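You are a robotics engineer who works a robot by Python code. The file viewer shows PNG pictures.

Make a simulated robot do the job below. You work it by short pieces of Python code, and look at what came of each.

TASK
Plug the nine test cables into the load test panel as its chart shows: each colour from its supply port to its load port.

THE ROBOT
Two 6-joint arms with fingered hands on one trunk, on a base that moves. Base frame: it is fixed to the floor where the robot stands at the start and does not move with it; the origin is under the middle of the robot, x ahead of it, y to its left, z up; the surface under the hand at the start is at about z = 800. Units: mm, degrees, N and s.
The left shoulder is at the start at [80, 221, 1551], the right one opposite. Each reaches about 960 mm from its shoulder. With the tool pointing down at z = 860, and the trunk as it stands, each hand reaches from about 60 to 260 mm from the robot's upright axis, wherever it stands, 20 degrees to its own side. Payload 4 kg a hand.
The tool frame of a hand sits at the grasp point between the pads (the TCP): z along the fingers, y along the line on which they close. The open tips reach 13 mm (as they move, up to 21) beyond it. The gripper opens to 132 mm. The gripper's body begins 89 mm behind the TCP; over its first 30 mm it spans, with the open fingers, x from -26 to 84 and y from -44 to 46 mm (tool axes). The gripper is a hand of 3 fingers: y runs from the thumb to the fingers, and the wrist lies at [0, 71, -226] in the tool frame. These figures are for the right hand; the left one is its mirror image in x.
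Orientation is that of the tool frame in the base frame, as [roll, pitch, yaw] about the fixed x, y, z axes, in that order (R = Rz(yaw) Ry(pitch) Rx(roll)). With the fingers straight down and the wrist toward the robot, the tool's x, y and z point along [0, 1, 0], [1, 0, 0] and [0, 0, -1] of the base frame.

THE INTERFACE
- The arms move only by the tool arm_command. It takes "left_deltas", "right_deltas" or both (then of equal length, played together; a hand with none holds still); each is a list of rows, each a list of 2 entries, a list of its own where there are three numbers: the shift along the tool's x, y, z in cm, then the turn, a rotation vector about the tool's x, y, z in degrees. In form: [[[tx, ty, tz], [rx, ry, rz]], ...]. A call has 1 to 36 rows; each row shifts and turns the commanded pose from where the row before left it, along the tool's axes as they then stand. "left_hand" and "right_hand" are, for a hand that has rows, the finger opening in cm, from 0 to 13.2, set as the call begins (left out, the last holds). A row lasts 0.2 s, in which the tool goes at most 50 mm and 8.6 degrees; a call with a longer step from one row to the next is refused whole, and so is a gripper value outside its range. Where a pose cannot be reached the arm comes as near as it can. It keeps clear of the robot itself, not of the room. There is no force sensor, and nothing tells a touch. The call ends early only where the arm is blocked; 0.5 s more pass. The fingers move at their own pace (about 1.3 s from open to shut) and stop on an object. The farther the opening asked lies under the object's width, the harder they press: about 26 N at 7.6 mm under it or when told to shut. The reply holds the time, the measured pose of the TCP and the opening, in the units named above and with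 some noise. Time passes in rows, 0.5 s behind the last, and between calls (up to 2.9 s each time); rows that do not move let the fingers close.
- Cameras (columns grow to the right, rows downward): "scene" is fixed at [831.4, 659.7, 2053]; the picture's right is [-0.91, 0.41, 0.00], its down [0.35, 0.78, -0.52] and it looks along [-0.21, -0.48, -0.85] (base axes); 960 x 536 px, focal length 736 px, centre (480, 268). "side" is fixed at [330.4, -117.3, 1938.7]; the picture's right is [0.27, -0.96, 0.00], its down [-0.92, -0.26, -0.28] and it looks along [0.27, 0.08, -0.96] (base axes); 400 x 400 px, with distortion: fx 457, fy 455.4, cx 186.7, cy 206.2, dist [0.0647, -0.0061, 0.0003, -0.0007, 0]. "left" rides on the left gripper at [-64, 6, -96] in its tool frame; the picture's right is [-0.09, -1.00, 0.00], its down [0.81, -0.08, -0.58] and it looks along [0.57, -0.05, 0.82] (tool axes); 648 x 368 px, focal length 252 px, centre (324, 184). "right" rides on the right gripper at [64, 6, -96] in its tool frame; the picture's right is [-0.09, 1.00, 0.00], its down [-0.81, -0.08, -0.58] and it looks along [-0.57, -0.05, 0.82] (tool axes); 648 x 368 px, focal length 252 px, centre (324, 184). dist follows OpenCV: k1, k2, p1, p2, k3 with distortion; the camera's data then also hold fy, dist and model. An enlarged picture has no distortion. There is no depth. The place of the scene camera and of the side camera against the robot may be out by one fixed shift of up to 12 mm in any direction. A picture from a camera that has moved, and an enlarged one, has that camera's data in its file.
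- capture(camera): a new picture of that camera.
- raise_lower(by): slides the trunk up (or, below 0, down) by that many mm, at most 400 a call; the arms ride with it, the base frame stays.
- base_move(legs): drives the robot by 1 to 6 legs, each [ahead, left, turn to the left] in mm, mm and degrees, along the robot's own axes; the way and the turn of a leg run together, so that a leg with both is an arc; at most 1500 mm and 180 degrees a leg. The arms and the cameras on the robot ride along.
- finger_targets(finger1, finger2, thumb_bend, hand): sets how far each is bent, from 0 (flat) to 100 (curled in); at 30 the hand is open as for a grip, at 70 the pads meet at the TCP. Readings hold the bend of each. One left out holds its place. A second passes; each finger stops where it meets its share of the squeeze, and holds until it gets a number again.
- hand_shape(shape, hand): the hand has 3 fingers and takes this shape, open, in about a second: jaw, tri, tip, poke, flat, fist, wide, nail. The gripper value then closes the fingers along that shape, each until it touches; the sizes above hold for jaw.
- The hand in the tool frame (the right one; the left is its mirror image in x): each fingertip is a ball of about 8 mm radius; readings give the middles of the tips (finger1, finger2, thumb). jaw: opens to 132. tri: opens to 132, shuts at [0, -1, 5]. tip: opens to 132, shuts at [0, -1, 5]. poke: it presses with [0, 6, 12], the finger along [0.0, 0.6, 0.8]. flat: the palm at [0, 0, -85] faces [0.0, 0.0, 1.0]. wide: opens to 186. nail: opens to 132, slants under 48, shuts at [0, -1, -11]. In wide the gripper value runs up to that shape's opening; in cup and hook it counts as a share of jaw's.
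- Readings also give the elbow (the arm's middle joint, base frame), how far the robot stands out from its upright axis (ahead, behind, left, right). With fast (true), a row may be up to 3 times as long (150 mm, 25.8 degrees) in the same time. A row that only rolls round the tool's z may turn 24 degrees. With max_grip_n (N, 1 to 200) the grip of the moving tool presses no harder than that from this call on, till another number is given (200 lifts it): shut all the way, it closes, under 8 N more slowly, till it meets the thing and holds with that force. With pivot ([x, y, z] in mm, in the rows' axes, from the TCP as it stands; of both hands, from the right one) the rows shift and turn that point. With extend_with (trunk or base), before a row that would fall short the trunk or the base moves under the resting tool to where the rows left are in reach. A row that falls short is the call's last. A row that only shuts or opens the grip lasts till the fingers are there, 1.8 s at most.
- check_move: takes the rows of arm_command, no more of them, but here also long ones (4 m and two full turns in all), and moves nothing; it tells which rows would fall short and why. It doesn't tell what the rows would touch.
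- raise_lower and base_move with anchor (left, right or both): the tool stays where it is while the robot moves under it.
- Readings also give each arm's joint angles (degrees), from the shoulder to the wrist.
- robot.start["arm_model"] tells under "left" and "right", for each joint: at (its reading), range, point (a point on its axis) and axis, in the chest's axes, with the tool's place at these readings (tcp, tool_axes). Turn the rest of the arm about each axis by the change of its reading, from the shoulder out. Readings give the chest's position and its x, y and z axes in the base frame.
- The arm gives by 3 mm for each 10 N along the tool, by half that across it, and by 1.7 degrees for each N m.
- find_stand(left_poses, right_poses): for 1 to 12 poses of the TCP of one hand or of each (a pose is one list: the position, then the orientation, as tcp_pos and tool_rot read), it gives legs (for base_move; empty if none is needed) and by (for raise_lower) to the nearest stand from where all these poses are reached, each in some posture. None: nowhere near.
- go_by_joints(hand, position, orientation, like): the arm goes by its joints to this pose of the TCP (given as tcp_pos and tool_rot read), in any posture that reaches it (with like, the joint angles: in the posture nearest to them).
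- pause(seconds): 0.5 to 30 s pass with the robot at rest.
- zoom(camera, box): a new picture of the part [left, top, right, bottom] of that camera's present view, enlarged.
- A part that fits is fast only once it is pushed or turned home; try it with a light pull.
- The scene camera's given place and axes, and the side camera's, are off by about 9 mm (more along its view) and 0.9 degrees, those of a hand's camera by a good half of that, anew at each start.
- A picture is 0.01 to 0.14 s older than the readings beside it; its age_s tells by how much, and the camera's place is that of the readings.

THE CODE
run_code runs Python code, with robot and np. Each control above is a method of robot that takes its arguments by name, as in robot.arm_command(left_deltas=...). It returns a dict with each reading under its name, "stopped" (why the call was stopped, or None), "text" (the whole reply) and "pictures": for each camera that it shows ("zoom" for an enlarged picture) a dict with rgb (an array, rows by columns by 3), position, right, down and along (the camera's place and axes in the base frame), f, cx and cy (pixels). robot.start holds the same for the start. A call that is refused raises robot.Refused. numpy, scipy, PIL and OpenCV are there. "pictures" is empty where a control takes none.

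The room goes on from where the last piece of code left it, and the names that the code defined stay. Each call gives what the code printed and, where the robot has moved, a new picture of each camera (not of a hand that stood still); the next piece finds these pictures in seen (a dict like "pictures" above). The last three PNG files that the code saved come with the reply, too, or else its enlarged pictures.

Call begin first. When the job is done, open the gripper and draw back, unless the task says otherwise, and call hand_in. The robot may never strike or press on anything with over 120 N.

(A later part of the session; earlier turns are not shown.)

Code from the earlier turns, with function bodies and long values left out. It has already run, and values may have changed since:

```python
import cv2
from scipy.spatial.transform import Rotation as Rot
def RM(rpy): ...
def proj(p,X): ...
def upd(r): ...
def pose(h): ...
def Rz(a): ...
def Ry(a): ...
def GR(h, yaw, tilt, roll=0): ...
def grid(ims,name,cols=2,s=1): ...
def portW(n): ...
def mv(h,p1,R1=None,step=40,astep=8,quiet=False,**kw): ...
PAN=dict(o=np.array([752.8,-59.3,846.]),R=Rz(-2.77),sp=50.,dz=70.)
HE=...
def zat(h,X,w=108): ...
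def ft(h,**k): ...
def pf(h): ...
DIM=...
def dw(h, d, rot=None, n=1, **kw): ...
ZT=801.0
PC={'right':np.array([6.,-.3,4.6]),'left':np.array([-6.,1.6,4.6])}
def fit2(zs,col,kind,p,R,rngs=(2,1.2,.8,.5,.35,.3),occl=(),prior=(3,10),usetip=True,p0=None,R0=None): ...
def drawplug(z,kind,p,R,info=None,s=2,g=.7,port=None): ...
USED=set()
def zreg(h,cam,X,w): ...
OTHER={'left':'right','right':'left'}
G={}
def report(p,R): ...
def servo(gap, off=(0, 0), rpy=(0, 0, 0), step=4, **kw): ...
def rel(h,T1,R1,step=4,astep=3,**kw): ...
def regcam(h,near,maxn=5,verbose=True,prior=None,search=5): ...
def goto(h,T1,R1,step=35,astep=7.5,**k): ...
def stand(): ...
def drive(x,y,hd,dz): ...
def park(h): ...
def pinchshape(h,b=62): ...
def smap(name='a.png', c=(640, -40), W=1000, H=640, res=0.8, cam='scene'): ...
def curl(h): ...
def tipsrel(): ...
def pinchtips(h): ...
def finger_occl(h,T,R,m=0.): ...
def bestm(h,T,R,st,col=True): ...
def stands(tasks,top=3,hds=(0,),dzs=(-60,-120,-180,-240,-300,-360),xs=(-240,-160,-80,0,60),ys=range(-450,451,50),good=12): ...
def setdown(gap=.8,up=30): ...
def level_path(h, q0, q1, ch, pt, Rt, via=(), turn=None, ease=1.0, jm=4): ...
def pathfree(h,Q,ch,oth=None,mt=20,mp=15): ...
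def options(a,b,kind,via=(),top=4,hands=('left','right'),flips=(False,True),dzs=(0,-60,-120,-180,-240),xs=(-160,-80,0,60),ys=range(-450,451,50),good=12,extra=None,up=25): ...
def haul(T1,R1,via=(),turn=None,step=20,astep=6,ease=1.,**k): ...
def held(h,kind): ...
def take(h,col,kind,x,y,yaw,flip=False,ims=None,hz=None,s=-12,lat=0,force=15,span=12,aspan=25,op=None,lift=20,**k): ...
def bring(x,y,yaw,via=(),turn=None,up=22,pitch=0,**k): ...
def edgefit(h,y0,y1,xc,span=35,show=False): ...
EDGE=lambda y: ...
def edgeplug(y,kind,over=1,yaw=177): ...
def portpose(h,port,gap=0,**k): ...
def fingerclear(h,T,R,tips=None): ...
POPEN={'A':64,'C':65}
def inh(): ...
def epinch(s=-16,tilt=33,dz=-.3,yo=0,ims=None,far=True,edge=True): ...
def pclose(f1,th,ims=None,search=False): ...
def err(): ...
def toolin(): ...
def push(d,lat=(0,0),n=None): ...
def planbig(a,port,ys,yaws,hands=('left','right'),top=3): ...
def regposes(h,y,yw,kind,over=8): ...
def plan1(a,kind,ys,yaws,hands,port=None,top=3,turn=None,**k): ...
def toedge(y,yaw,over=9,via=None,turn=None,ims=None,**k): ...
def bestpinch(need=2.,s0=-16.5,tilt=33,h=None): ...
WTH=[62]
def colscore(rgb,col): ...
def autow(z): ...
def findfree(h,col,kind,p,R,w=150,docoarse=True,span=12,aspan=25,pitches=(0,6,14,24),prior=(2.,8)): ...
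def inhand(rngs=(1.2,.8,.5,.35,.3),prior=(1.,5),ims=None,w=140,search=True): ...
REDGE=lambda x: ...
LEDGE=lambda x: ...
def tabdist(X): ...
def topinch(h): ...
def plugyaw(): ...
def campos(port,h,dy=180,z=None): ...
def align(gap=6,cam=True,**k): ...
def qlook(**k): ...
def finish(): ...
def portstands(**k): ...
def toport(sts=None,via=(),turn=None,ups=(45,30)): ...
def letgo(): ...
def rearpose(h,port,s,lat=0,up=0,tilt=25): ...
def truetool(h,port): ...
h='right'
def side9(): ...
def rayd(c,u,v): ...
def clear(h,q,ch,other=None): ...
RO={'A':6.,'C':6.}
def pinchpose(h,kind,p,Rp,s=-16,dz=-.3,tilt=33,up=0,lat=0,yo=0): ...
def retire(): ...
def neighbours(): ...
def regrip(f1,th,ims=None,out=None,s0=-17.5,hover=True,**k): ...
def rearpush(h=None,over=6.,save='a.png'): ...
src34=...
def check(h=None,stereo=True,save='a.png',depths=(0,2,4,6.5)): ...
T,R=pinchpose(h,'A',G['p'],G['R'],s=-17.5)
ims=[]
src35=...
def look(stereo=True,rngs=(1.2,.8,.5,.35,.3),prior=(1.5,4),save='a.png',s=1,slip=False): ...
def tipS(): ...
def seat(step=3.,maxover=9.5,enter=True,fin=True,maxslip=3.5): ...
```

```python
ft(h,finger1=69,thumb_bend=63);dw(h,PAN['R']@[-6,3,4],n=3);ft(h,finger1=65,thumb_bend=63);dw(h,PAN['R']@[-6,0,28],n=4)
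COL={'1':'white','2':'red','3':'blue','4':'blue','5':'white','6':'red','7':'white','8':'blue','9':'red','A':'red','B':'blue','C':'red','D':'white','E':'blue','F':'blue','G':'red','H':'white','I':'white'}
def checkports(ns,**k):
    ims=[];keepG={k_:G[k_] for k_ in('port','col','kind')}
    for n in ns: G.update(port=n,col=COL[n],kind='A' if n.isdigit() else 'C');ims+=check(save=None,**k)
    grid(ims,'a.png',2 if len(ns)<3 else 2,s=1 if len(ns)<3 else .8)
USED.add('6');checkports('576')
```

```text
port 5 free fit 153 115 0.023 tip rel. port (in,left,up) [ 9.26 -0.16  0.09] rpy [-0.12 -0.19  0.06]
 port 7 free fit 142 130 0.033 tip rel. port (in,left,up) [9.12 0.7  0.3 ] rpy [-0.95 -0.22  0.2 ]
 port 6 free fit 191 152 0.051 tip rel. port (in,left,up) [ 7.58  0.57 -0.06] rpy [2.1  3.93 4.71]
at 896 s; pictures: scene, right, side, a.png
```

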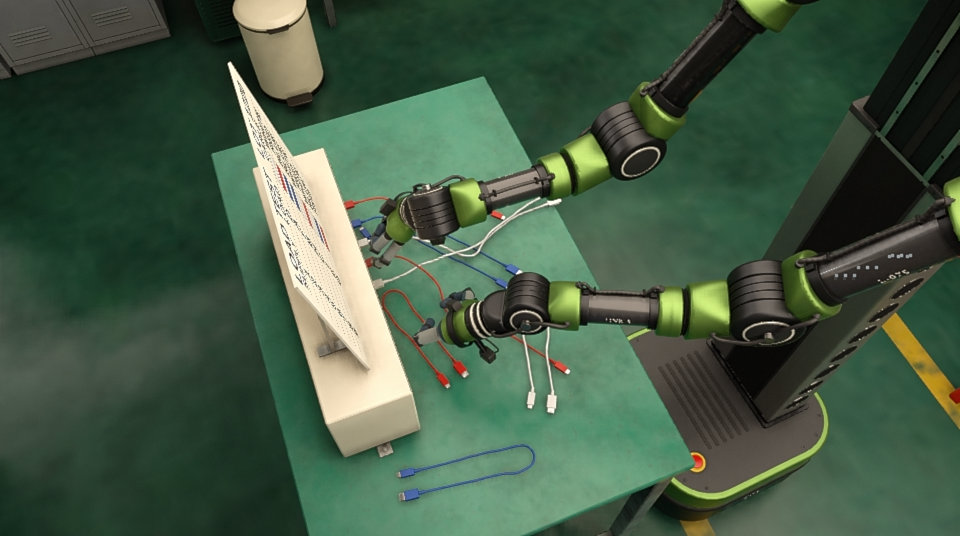

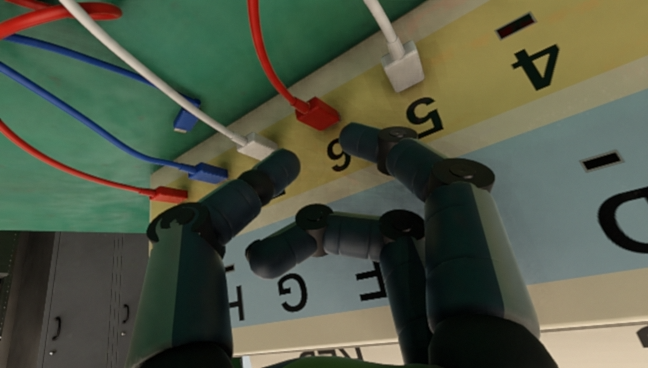

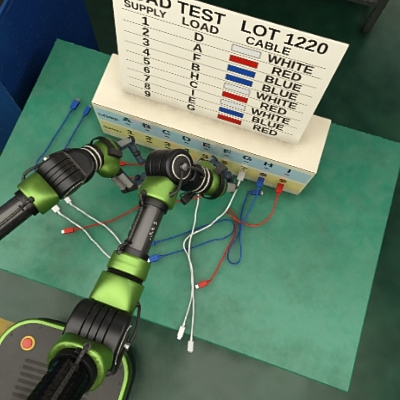

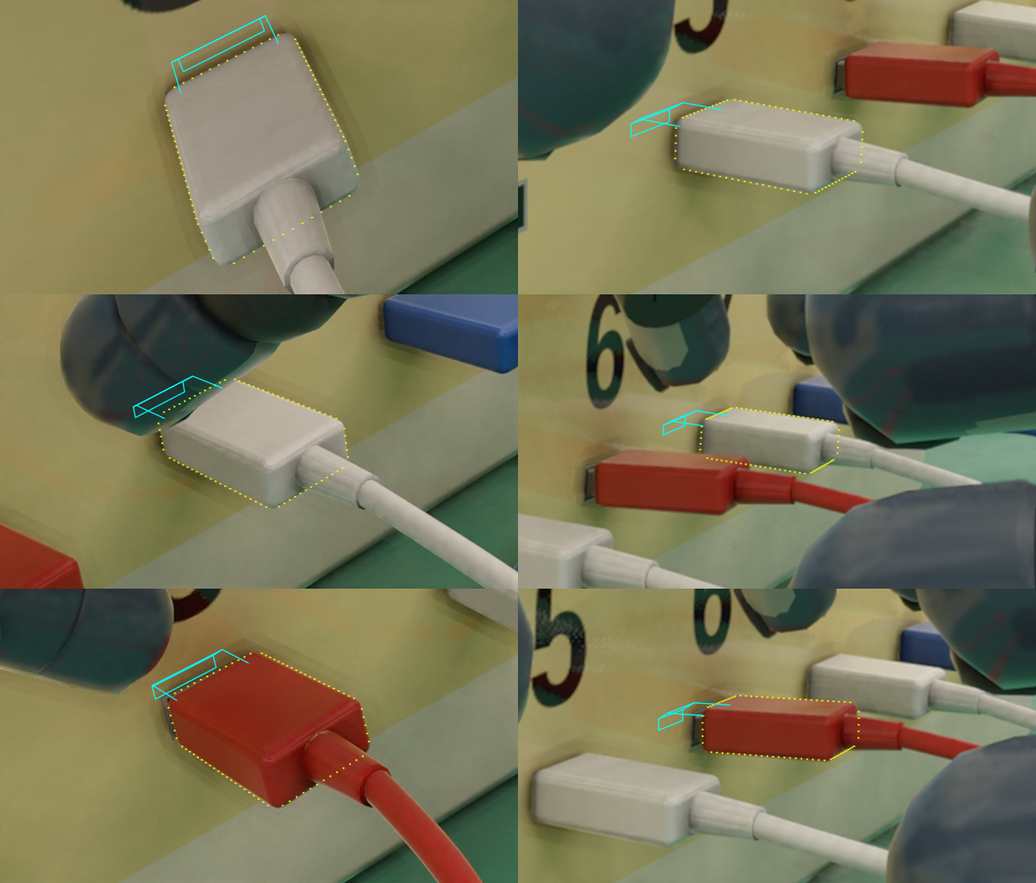

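```python
src36=r'''
def rearpush(h=None,over=5.5,save='a.png'):
    h=h or G['h'];G['h']=h;n,kind=G['port'],G['kind'];e,a=err();gap=max(0,DIM[kind]['tl']+.3-e[0]);s0=-36.-gap
    c=(G['p']+G['R']@[-35,0,0]-portW(n))@PAN['R'];b=70 if kind=='A' else 71
    ft(h,finger1=65,thumb_bend=66)
    goto(h,*rearpose(h,n,s0,c[1],c[2]+22),mp=10);truetool(h,n);rel(h,*rearpose(h,n,s0,c[1],c[2]-.5),step=6);ft(h,finger1=b,thumb_bend=b)
    def tips():
        truetool(h,n);t=np.array([(G['T']+G['RT']@t-portW(n))@PAN['R'] for t in pinchtips(h)]);return t.mean(0)
    def side(): o=OTHER[h];return drawplug(zreg(o,regcam(o,portW(n),verbose=False),portW(n)-PAN['R'][:,0]*14,60),kind,portW(n)+PAN['R'][:,0]*.3,PAN['R'],None,s=1)
    t=tips();print(' tips',t);cmd=t[0];end=-29.6 if kind=='A' else -30.3;ims=[side()]
    push(3.5,(-t[1],-t[2]-.4),n=4);cmd+=3.5
    for k in range(8):
        t=tips();ov=cmd-t[0];print(' tips',t,'over %.1f'%ov)
        if (t[0]>end-.9 and ov>over-1) or ov>8.5 or t[0]>end+2: break
        d=2.6 if cmd<end+over-3.5 else 1.6;push(d,(0,-t[2]-.2 if abs(t[2]+.2)>.8 else 0));cmd+=d
    ims.append(side());push(-ov-3.5,n=4);ft(h,finger1=63,thumb_bend=66);dw(h,[0,0,32],n=4)
    ims+=check(save=None)
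    if save: grid(ims,save,2)
'''
open('ins12.py','w').write(src36);exec(src36)
rearpush()
```

```text
reg right G4H4'E' [-0.06 -0.24 -0.11 -0.03  0.02 -0.05] res 8.7
 tips [-36.29  -2.25   2.72]
 tips [-33.48  -1.8   -0.76] over 0.7
 tips [-32.51  -1.24  -0.89] over 2.3
 tips [-32.44  -0.53   0.6 ] over 4.8
 tips [-30.11  -0.7   -1.43] over 4.1
 tips [-30.13  -2.27  -0.85] over 5.7
 port 6 free fit 152 137 0.049 tip rel. port (in,left,up) [ 9.41 -0.08 -0.24] rpy [0.71 2.79 0.  ]
at 910 s; pictures: scene, right, side, a.png
```

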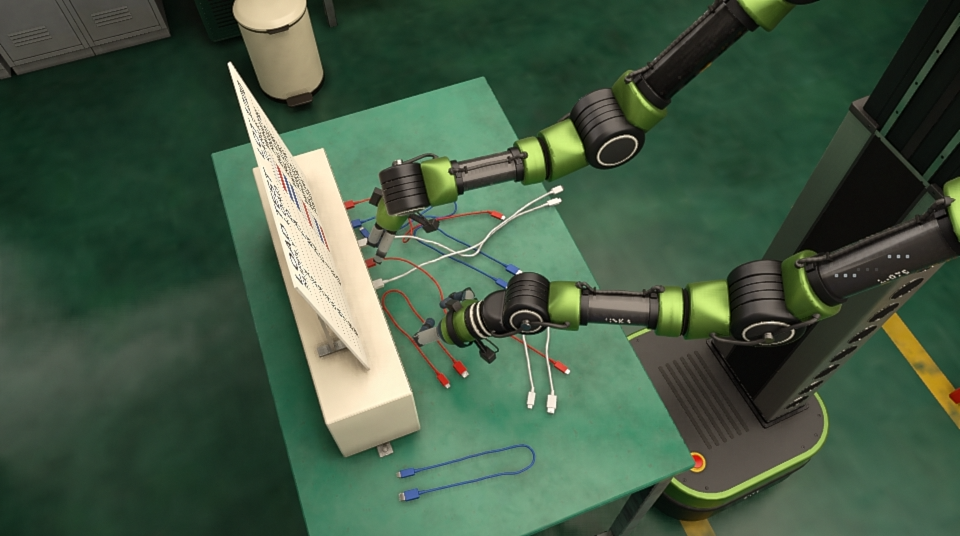

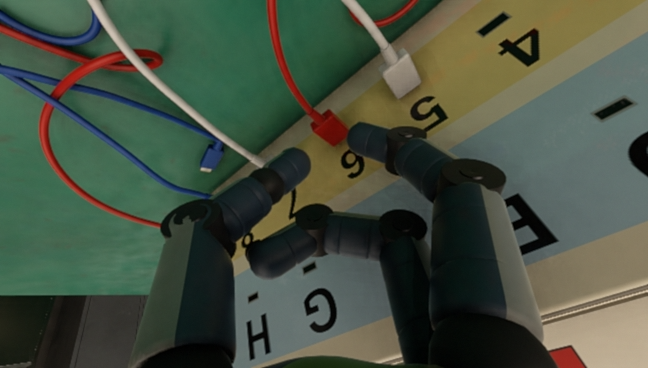

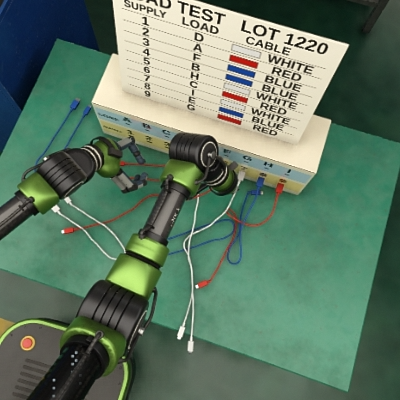

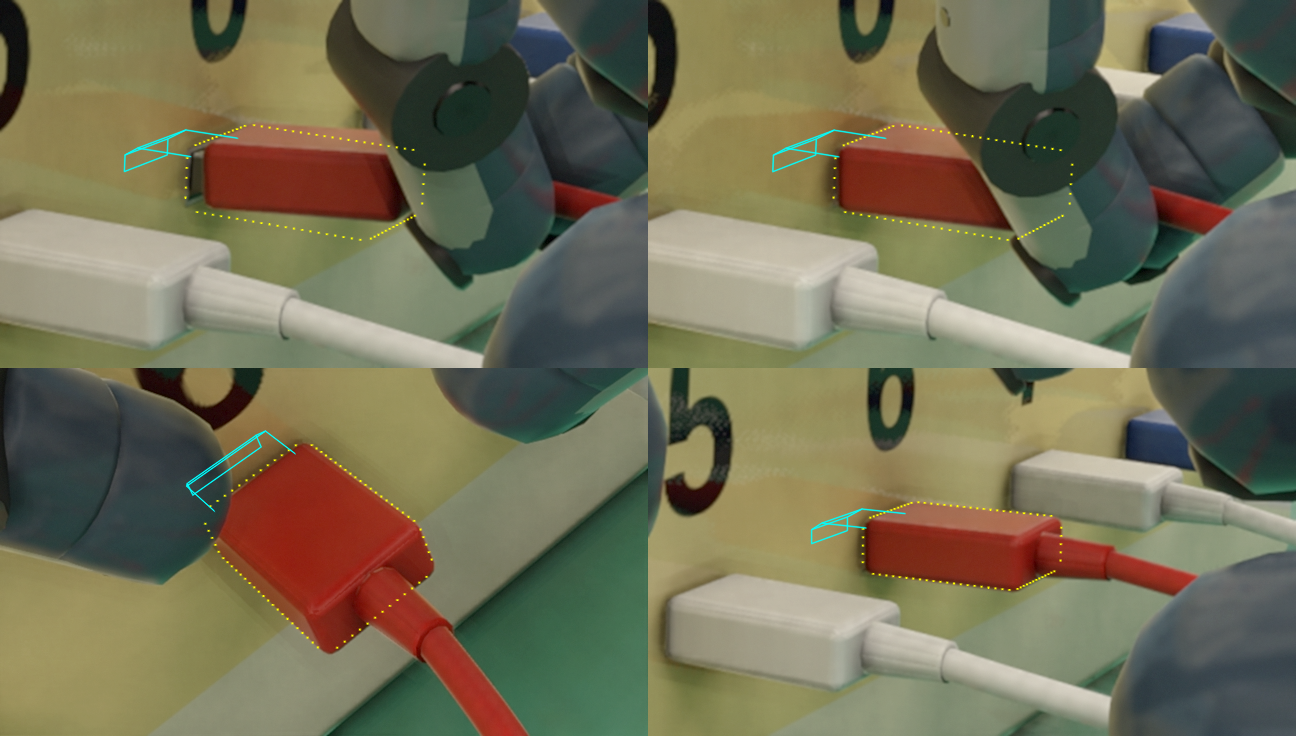

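```python
retire();smap(c=(600,40),W=900,H=640,res=.7)
plan1((471,5,124),'A',(-20,20),(168,165),('right',),port='4')
```

```text
-20 168 [('right', False, (0, 200, 0, -120), 14, 0), ('right', False, (0, 150, 0, -120), 14, 0)]
20 165 [('right', False, (1, 254, 0, -121), 13, 0), ('right', False, (0, 250, 0, -120), 14, 0)]
at 920 s; pictures: scene, right, left, side, a.png
```

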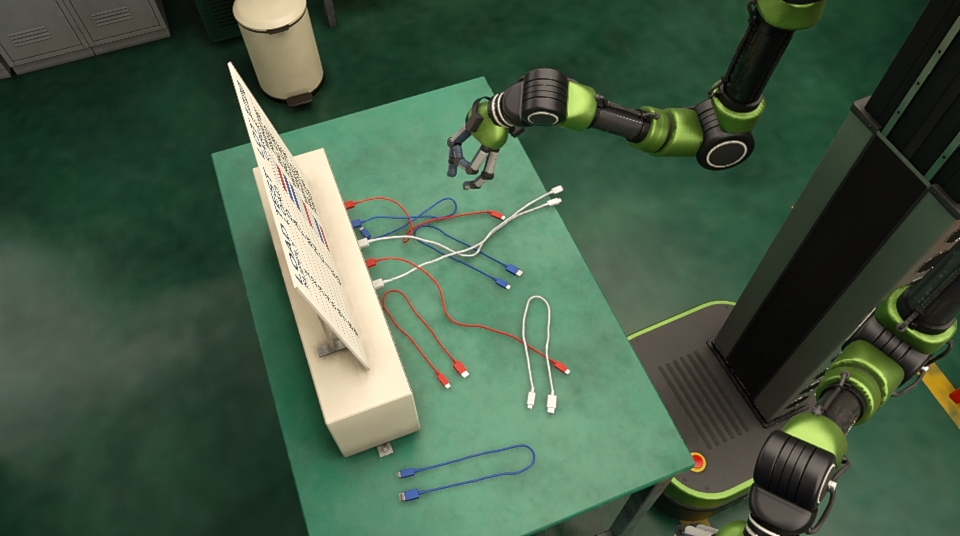

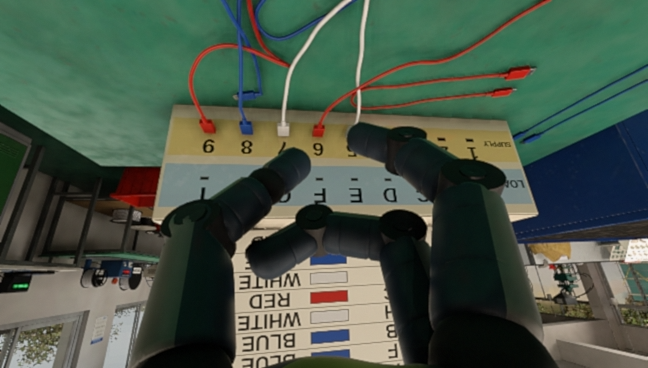

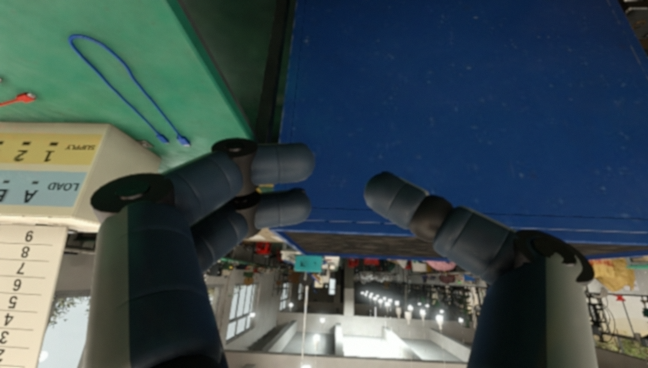

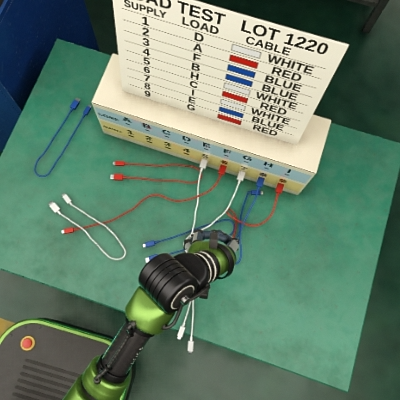

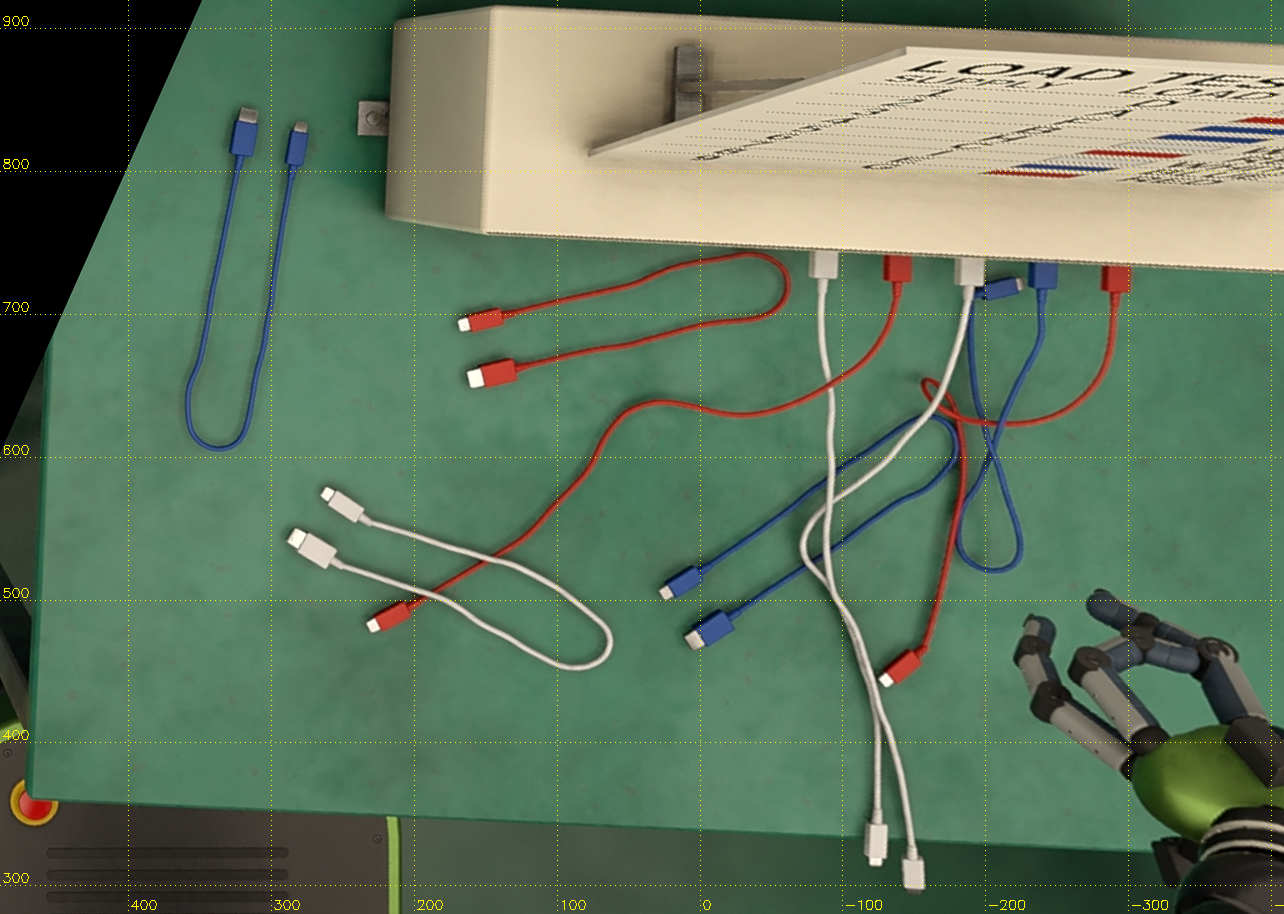

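```python
print(options((471,5,124),(EDGE(20)-34,20,180),'A',hands=('right',),top=1))
ims=take('right','blue','A',478,-5,124)
toedge(15,180,over=10,via=[(425,50,826),(360,35,824)],ims=ims)
grid(ims,'a.png',2)
```

```text
[('right', False, (1, 254, 0, -121), 9, 0)]
 plug [474.65   5.3  804.98] [ -2.19   4.09 121.9 ] score 0.86 143 120 0.048 low -0.3
 plug [475.15   5.93 804.64] [  0.82   2.84 122.7 ] score 0.00 141 98 0.048 low -0.4
 hz 12.6 width 7.0 -> 6.4
 width 6.3
 plug [308.72  31.43 793.14] [ -1.88  23.   147.93] 103 91 0.043 rear: beyond edge 11.0, above table 1.5
 best pinch (-13.5, 16, 2.0)
at 950 s; pictures: scene, right, side, a.png
```

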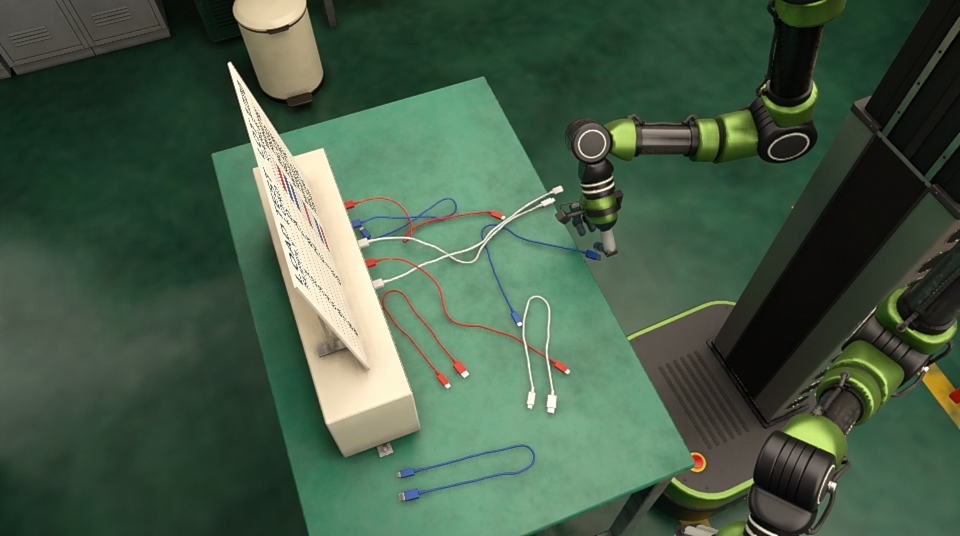

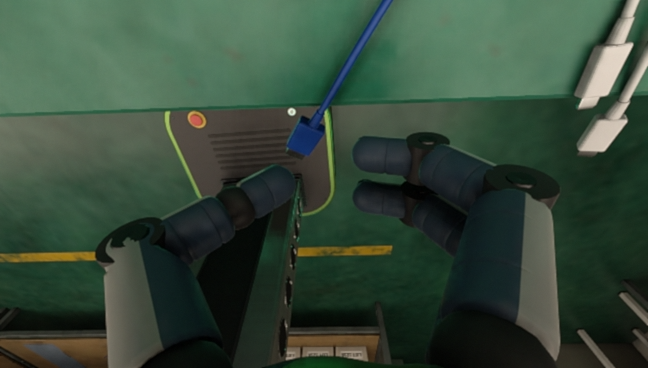

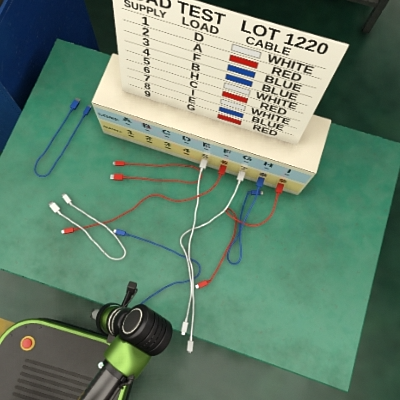

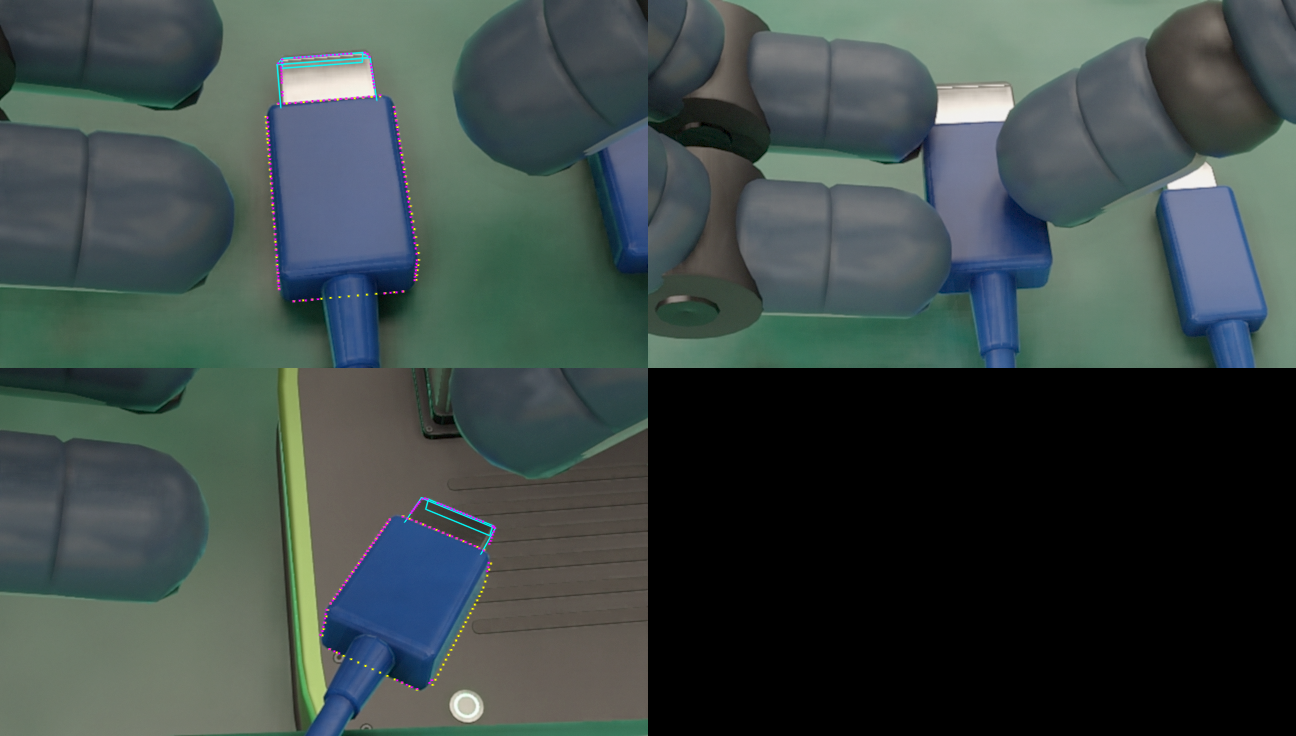

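```python
RO['A']=2.
print('left',bestpinch(h='left',s0=-17.5),'right',bestpinch(h='right',s0=-17.5))
s,yo,c=bestpinch(h='left',s0=-17.5);T,R=pinchpose('left','A',G['p'],G['R'],s=s,yo=yo)
print(stands([('left',T,R),('left',T+[0,0,50],R),('left',*portpose('left','4')),('left',*portpose('left','4',50)),campos('4','left')],dzs=(-60,-100,-140,-180)))
```

```text
left (-17.5, 10, 2.1) right (-13.5, 16, 0.1)
[((0, -50, 0, -180), 12), ((60, -50, 0, -140), 18), ((60, -50, 0, -100), 16)]
at 950 s; pictures: none, as the robot has not moved
```

```python
dw('right',[0,0,60],n=3);park('right');drive(0,-50,0,-170)
h='left';G['h']=h;pinchshape(h,62);curl(h);ft(h,finger1=64,thumb_bend=64)
s,yo,c=bestpinch(s0=-17.5,need=3);T,R=pinchpose(h,'A',G['p'],G['R'],s=s,yo=yo);goto(h,T+[-2,0,30],R,mt=15)
im=findfree(h,'blue','A',G['p'],G['R'],pitches=(18,25),span=10,aspan=9)
s,yo,c=bestpinch(s0=-17.5,need=3);rel(h,*(lambda T,R:(T+[-2,0,18],R))(*pinchpose(h,'A',G['p'],G['R'],s=s,yo=yo)),step=6)
ims=regrip(71,69,hover=False,ims=[im]);grid(ims,'a.png',2)
```

```text
stand [   1.6  -55.9    0.  -168.7]
 plug [308.    31.21 791.86] [ -4.58  20.75 147.36] 83 79 0.054 rear: beyond edge 11.5, above table -0.6
 plug [307.07  30.68 791.51] [ -3.37  20.94 147.38] 90 87 0.044 rear: beyond edge 12.4, above table -0.9
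 pinch at -17.5 6 1.9
 finger clearance [ 1.96 13.28]
 plug [307.37  30.16 790.47] [ -4.26  20.83 147.09] 97 85 0.046 rear: beyond edge 12.2, above table -2.0
 err [0.4  0.24 0.12]
 tips in plug frame [-14.03 -18.49  -1.58] [-22.43  18.73   0.05] [64.0, 100.0, 64.0]
[69.0, 100.0, 70.0] [[-12.0, 9.9, 5.5], [11.9, -21.5, -44.2], [0.8, -11.4, 5.5]] 8.5 fingers
 fit 63 61 0.07 shift in hand [-1.23  3.57 -0.39] [4.81 1.22 6.67] hand tilt 34
 tips in plug frame [-16.45 -14.17  -0.51] [-16.24  10.67  -1.17] [69.0, 100.0, 70.0]
 fit 42 35 0.034 shift in hand [ 0.5  -1.82  1.87] [-1.86 -9.51 -2.01] hand tilt 25
 tips in plug frame [-15.5  -13.83  -0.33] [-17.72   8.77   1.09] [68.0, 100.0, 69.0]
[68.0, 100.0, 69.0] [[-11.7, 11.2, 6.3], [11.9, -21.5, -44.2], [-0.8, -8.7, 4.5]] 8.8 fingers
at 981 s; pictures: scene, right, left, side, a.png
```

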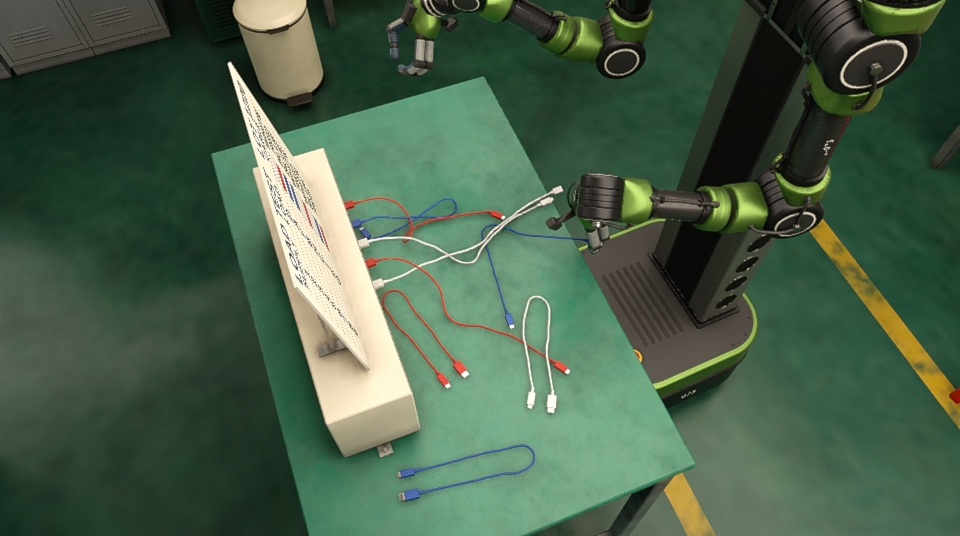

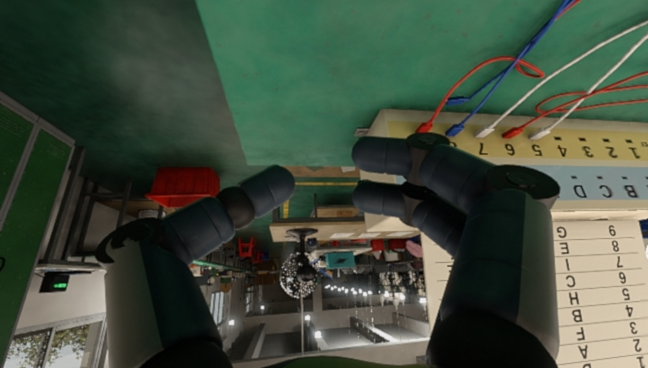

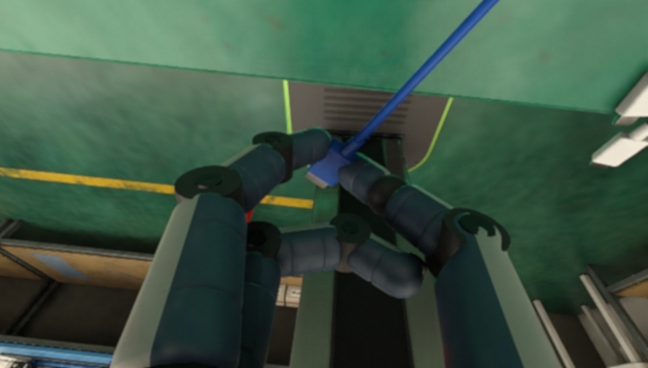

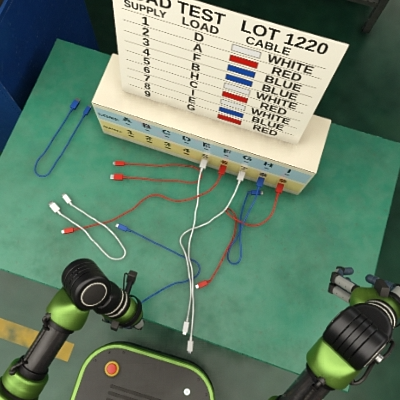

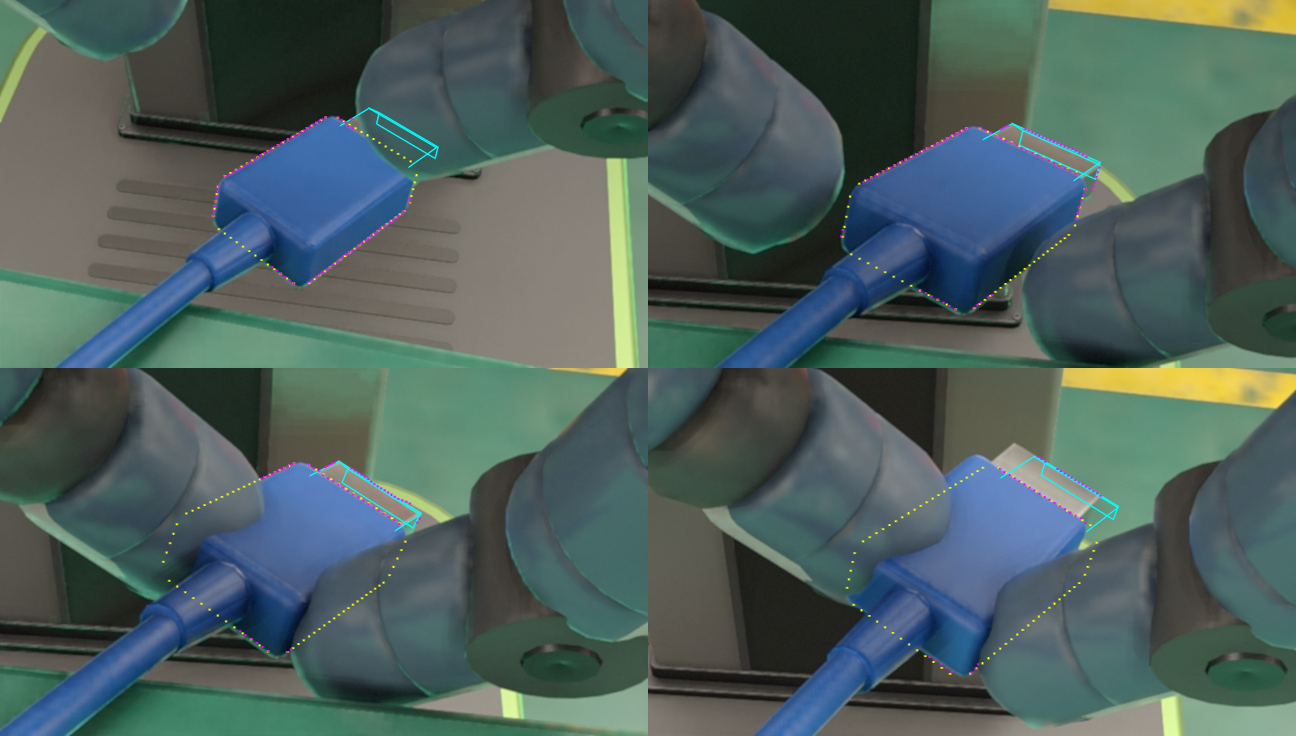

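```python
ims=[]
def refind(ims=None,w=140):
    best=None;G0=dict(G)
    for dp in(0,-8,8,-16):
      for dy in(0,-6,6):
        Rt=G0['Rt']@RM([0,dp,dy]);a,b=pinchtips(G['h']);c=(a+b)/2;m=G0['Rt'].T@(c-G0['pt']);m[1]=0;m[2]=0;C=(c-Rt@m,Rt)
        if best is None: T,RT=pose(G['h']);z=zat(G['h'],T+RT@c,w);T,RT=z['T'];autow(z)
        r=fit2([z],G['col'],G['kind'],T+RT@C[0],RT@C[1],rngs=(2,1.2,.8,.5,.35,.3),occl=finger_occl(G['h'],T,RT,m=-1.5),prior=(1.5,6))
        if best is None or r[2]['inl']>best[2]['inl']: best=r
    p,R,inf=best;WTH[0]=62;pt,Rt=RT.T@(p-T),RT.T@R
    print(' fit',inf['n'],inf['inl'],inf['rms'],'shift in hand',G['Rt'].T@(pt-G['pt']),Rot.from_matrix(G['Rt'].T@Rt).as_rotvec(degrees=True),'hand tilt %.0f'%np.degrees(np.arcsin(Rt[2,0])))
    G.update(pt=pt,Rt=Rt,p=p,R=R,T=T,RT=RT,inf=inf);tipsrel()
    if ims is not None: ims.append(drawplug(z,G['kind'],p,R,inf,s=1))
refind(ims)
ft(h,finger1=74,thumb_bend=71);pf(h);upd(robot.pause(seconds=2));pf(h);refind(ims)
grid(ims,'a.png',2)
```

```text
fit 76 69 0.044 shift in hand [-0.61  1.96  2.  ] [ 6.45 -7.34  5.67] hand tilt 17
 tips in plug frame [-16.44 -14.29   1.37] [-16.38   8.45   0.38] [68.0, 100.0, 69.0]
[66.0, 100.0, 72.0] [[-11.7, 14.7, 5.8], [11.9, -21.5, -44.2], [-0.8, -5.8, 4.0]] 9.2 fingers
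[65.0, 100.0, 72.0] [[-12.4, 15.7, 5.7], [11.9, -21.5, -44.2], [-0.1, -4.9, 2.8]] 9.2 fingers
 fit 88 72 0.043 shift in hand [ 1.19 -3.38  2.93] [ 3.87 -7.6   1.75] hand tilt 9
 tips in plug frame [-16.69 -14.46   3.18] [-15.42   9.62   1.59] [65.0, 100.0, 72.0]
at 989 s; pictures: scene, side, a.png
```

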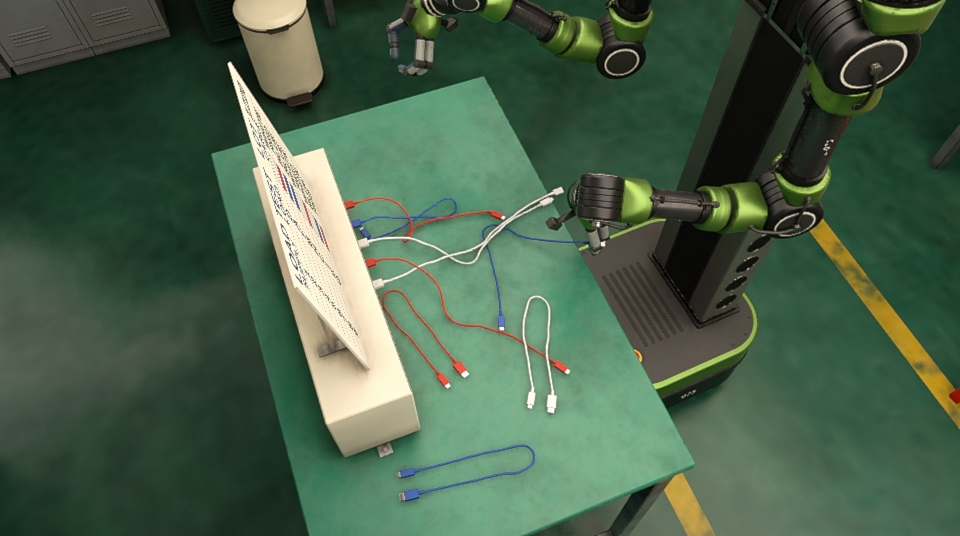

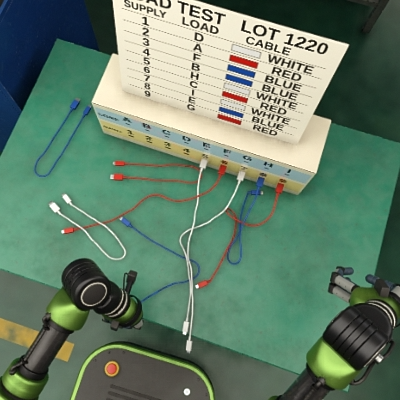

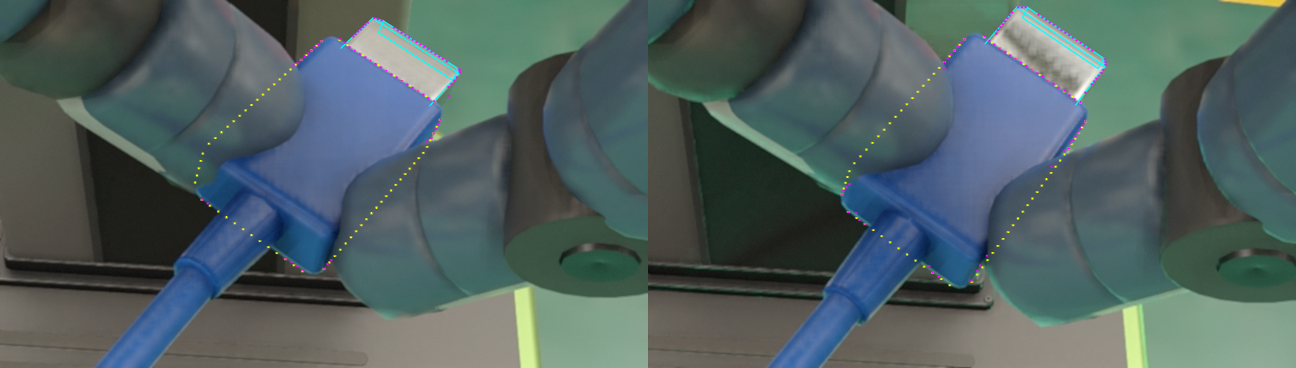

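```python
src37=r'''
def putback(y,yaw,over=11,pitch=12,ims=None):
    h,kind=G['h'],G['kind'];ims=[] if ims is None else ims;Rp=Rz(yaw)@Ry(pitch);p=np.array([EDGE(y)-over,y,ZT+3.])+Rp@[24,0,0]
    R=Rp@G['Rt'].T;T=p-R@G['pt'];c=fingerclear(h,T,R);print(' clearance',c)
    if c.min()<1: T=T+[0,0,1.5-c.min()];p=p+[0,0,1.5-c.min()]
    haul(T+[-4,0,15],R);mv(h,T,R,step=5,quiet=True);ft(h,finger1=63,thumb_bend=64);dw(h,[0,0,24],n=4)
    ims.append(findfree(h,G['col'],kind,p,Rp,pitches=(11,18,25,32),span=16,aspan=24));print(' best pinch',bestpinch(s0=-17.5));return ims
'''
open('move13.py','w').write(src37);exec(src37)
ims=putback(-25,162,over=12);grid(ims,'a.png',1)
```

```text
clearance [ 8.15 14.8 ]
 plug [302.41 -18.38 791.48] [ -4.29  19.36 159.36] 108 103 0.039 rear: beyond edge 12.5, above table -1.6
 best pinch (-17.5, 0, 5.3)
at 995 s; pictures: scene, left, side, a.png
```

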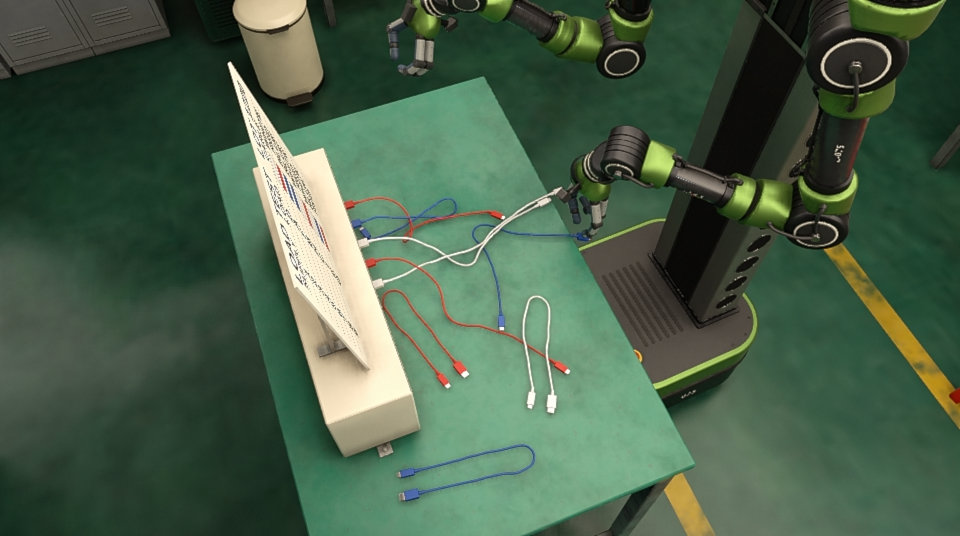

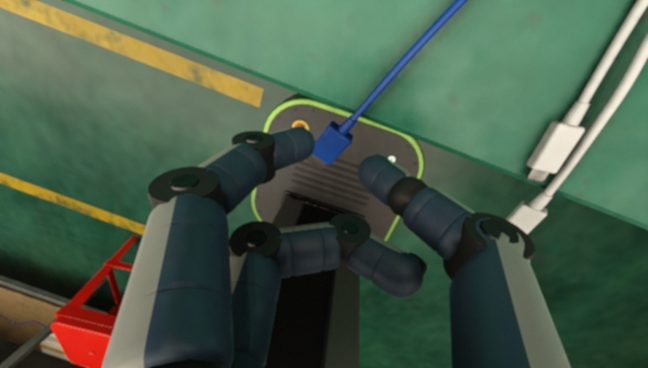

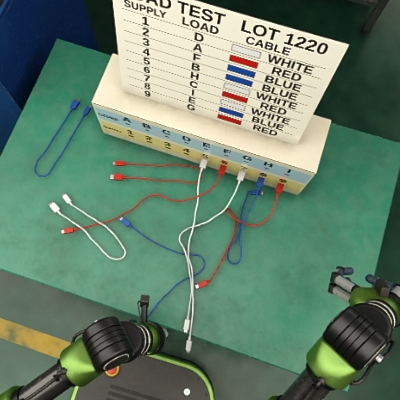

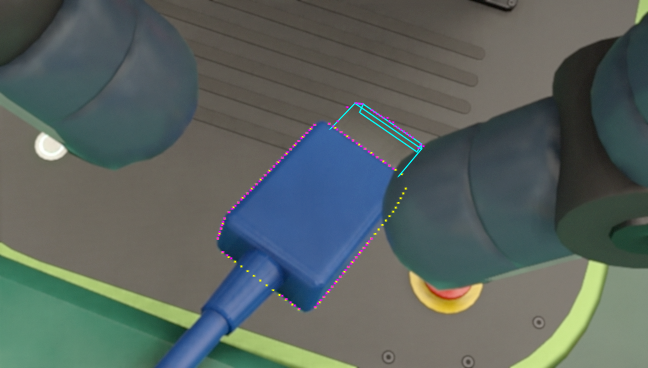

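```python
src38=r'''
YO=[6]
def bestpinch(need=2.,s0=-17.5,tilt=33,h=None):
    h=h or G['h'];kind=G['kind'];sg=1 if h=='right' else -1;b=POPEN[kind];y=23-(b-62)*1.85
    tips=np.array([[12*sg,y,6],[0,0,-44],[0,-y,3.8]]);best=None
    for yo in range(-14,19,2):
        for s in np.arange(s0,-13.4,1):
            c=fingerclear(h,*pinchpose(h,kind,G['p'],G['R'],s=s,tilt=tilt,yo=yo*sg),tips).min();sc=min(c,need)*10-abs(yo-YO[0])*.5-(s-s0)*1.2
            if best is None or sc>best[0]: best=(sc,float(s),yo*sg,round(float(c),1))
    return best[1:]
'''
open('move14.py','w').write(src38);exec(src38)
ims=regrip(71,69);grid(ims,'a.png',2)
```

```text
plug [300.91 -17.43 789.53] [ -4.68  18.16 158.87] 105 83 0.036 rear: beyond edge 13.9, above table -4.0
 pinch at -17.5 -6 3.9
 finger clearance [ 3.77 13.78]
 plug [300.46 -16.8  789.83] [ -5.03  18.07 158.39] 85 77 0.032 rear: beyond edge 14.5, above table -3.7
 err [0.05 0.65 0.24]
 tips in plug frame [-18.05 -20.02  -0.73] [-17.45  18.22   0.07] [64.0, 100.0, 64.0]
[70.0, 100.0, 69.0] [[-12.6, 7.8, 5.3], [11.9, -21.5, -44.2], [0.1, -12.1, 5.3]] 8.3 fingers
 fit 60 59 0.025 shift in hand [-0.31 -0.61 -0.95] [ 1.16  1.53 -3.97] hand tilt 34
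 tips in plug frame [-17.82 -12.41  -1.35] [-17.06  11.18  -0.86] [70.0, 100.0, 69.0]
 fit 69 58 0.024 shift in hand [-0.33 -0.86  4.14] [  0.8  -13.26   0.86] hand tilt 21
 tips in plug frame [-17.07 -13.01  -0.06] [-17.09  10.51  -0.14] [69.0, 100.0, 69.0]
[69.0, 100.0, 69.0] [[-12.0, 10.1, 4.8], [11.9, -21.5, -44.2], [-0.3, -10.3, 4.4]] 8.7 fingers
at 1003 s; pictures: scene, left, side, a.png
```

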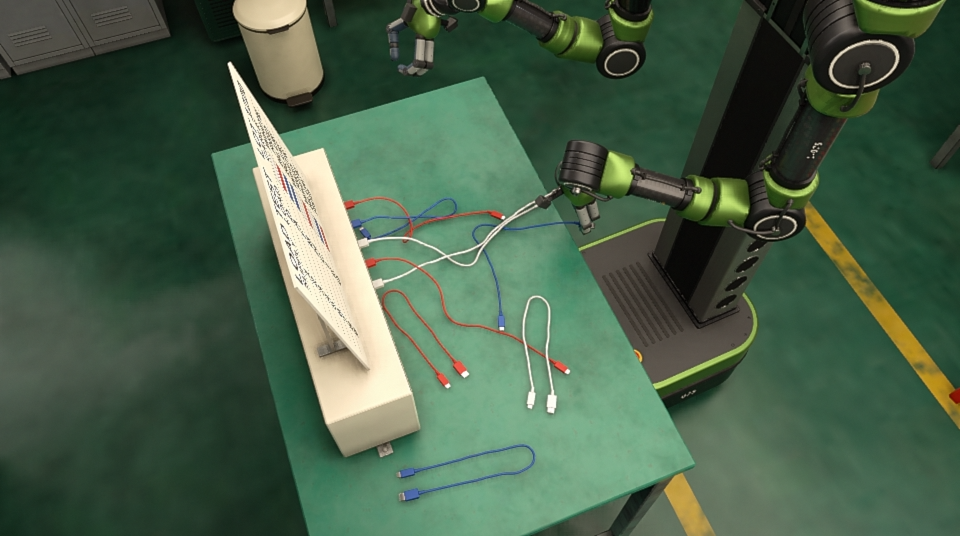

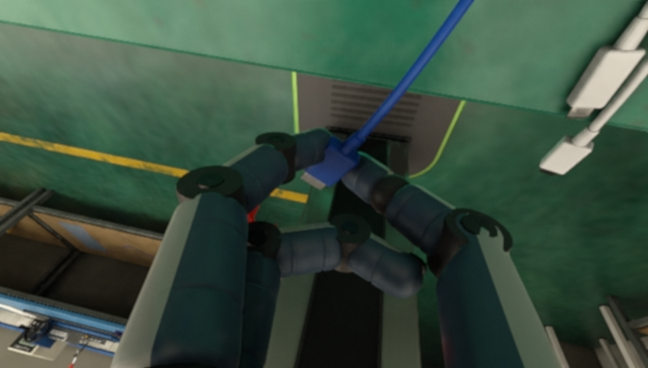

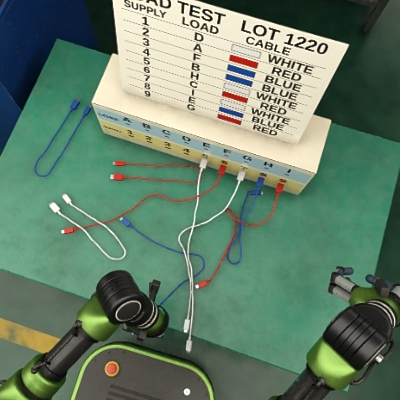

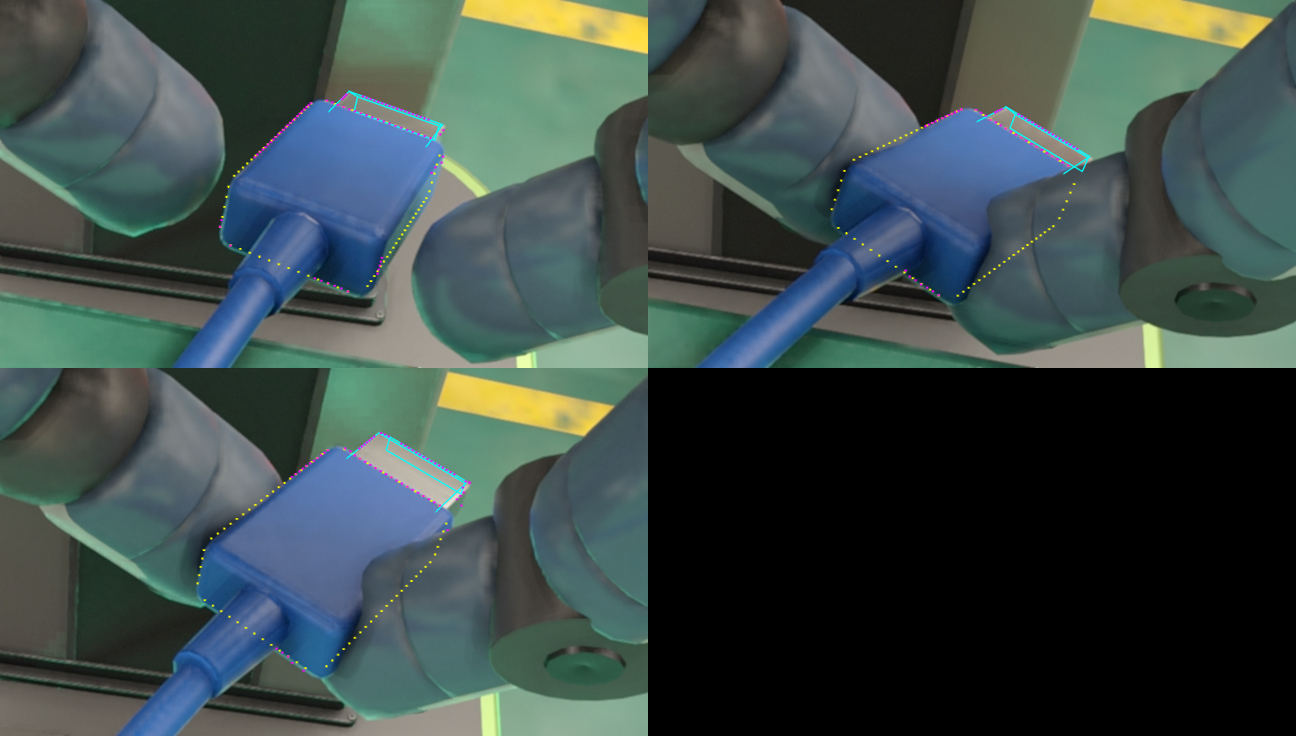

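```python
def drawtips(z,hh,T,RT,im):
    im=im[::-1,::-1].copy()
    for t in pinchtips(hh):
        X=T+RT@t;u=proj(z,X);r=8*z['f']/np.linalg.norm(X-z['position']);cv2.circle(im,(int(u[0]),int(u[1])),int(r),(255,255,255),1,cv2.LINE_AA)
    return im[::-1,::-1].copy()
T,RT=pose(h);c=T+RT@PC[h];z=zat(h,c,140);a1=drawtips(z,h,*z['T'],drawplug(z,'A',z['T'][0]+z['T'][1]@G['pt'],z['T'][1]@G['Rt'],None,s=1))
print(c)
for cand in[(c+[40,-170,25],110,55),(c+[60,-170,35],115,50),(c+[90,-170,35],120,45),(c+[60,-190,50],110,40)]:
    print(cand,bestm('right',cand[0],GR('right',cand[1],cand[2]),tuple(stand())))
grid([a1],'a.png',1,s=1.5)
```

```text
[316.43 -21.98 839.2 ]
(array([ 356.43, -191.98,  864.2 ]), 110, 55) 11.32004219464244
(array([ 376.43, -191.98,  874.2 ]), 115, 50) 10.826200369051492
(array([ 406.43, -191.98,  874.2 ]), 120, 45) 12.49398302551424
(array([ 376.43, -211.98,  889.2 ]), 110, 40) 9.046676007211317
at 1006 s; pictures: a.png
```

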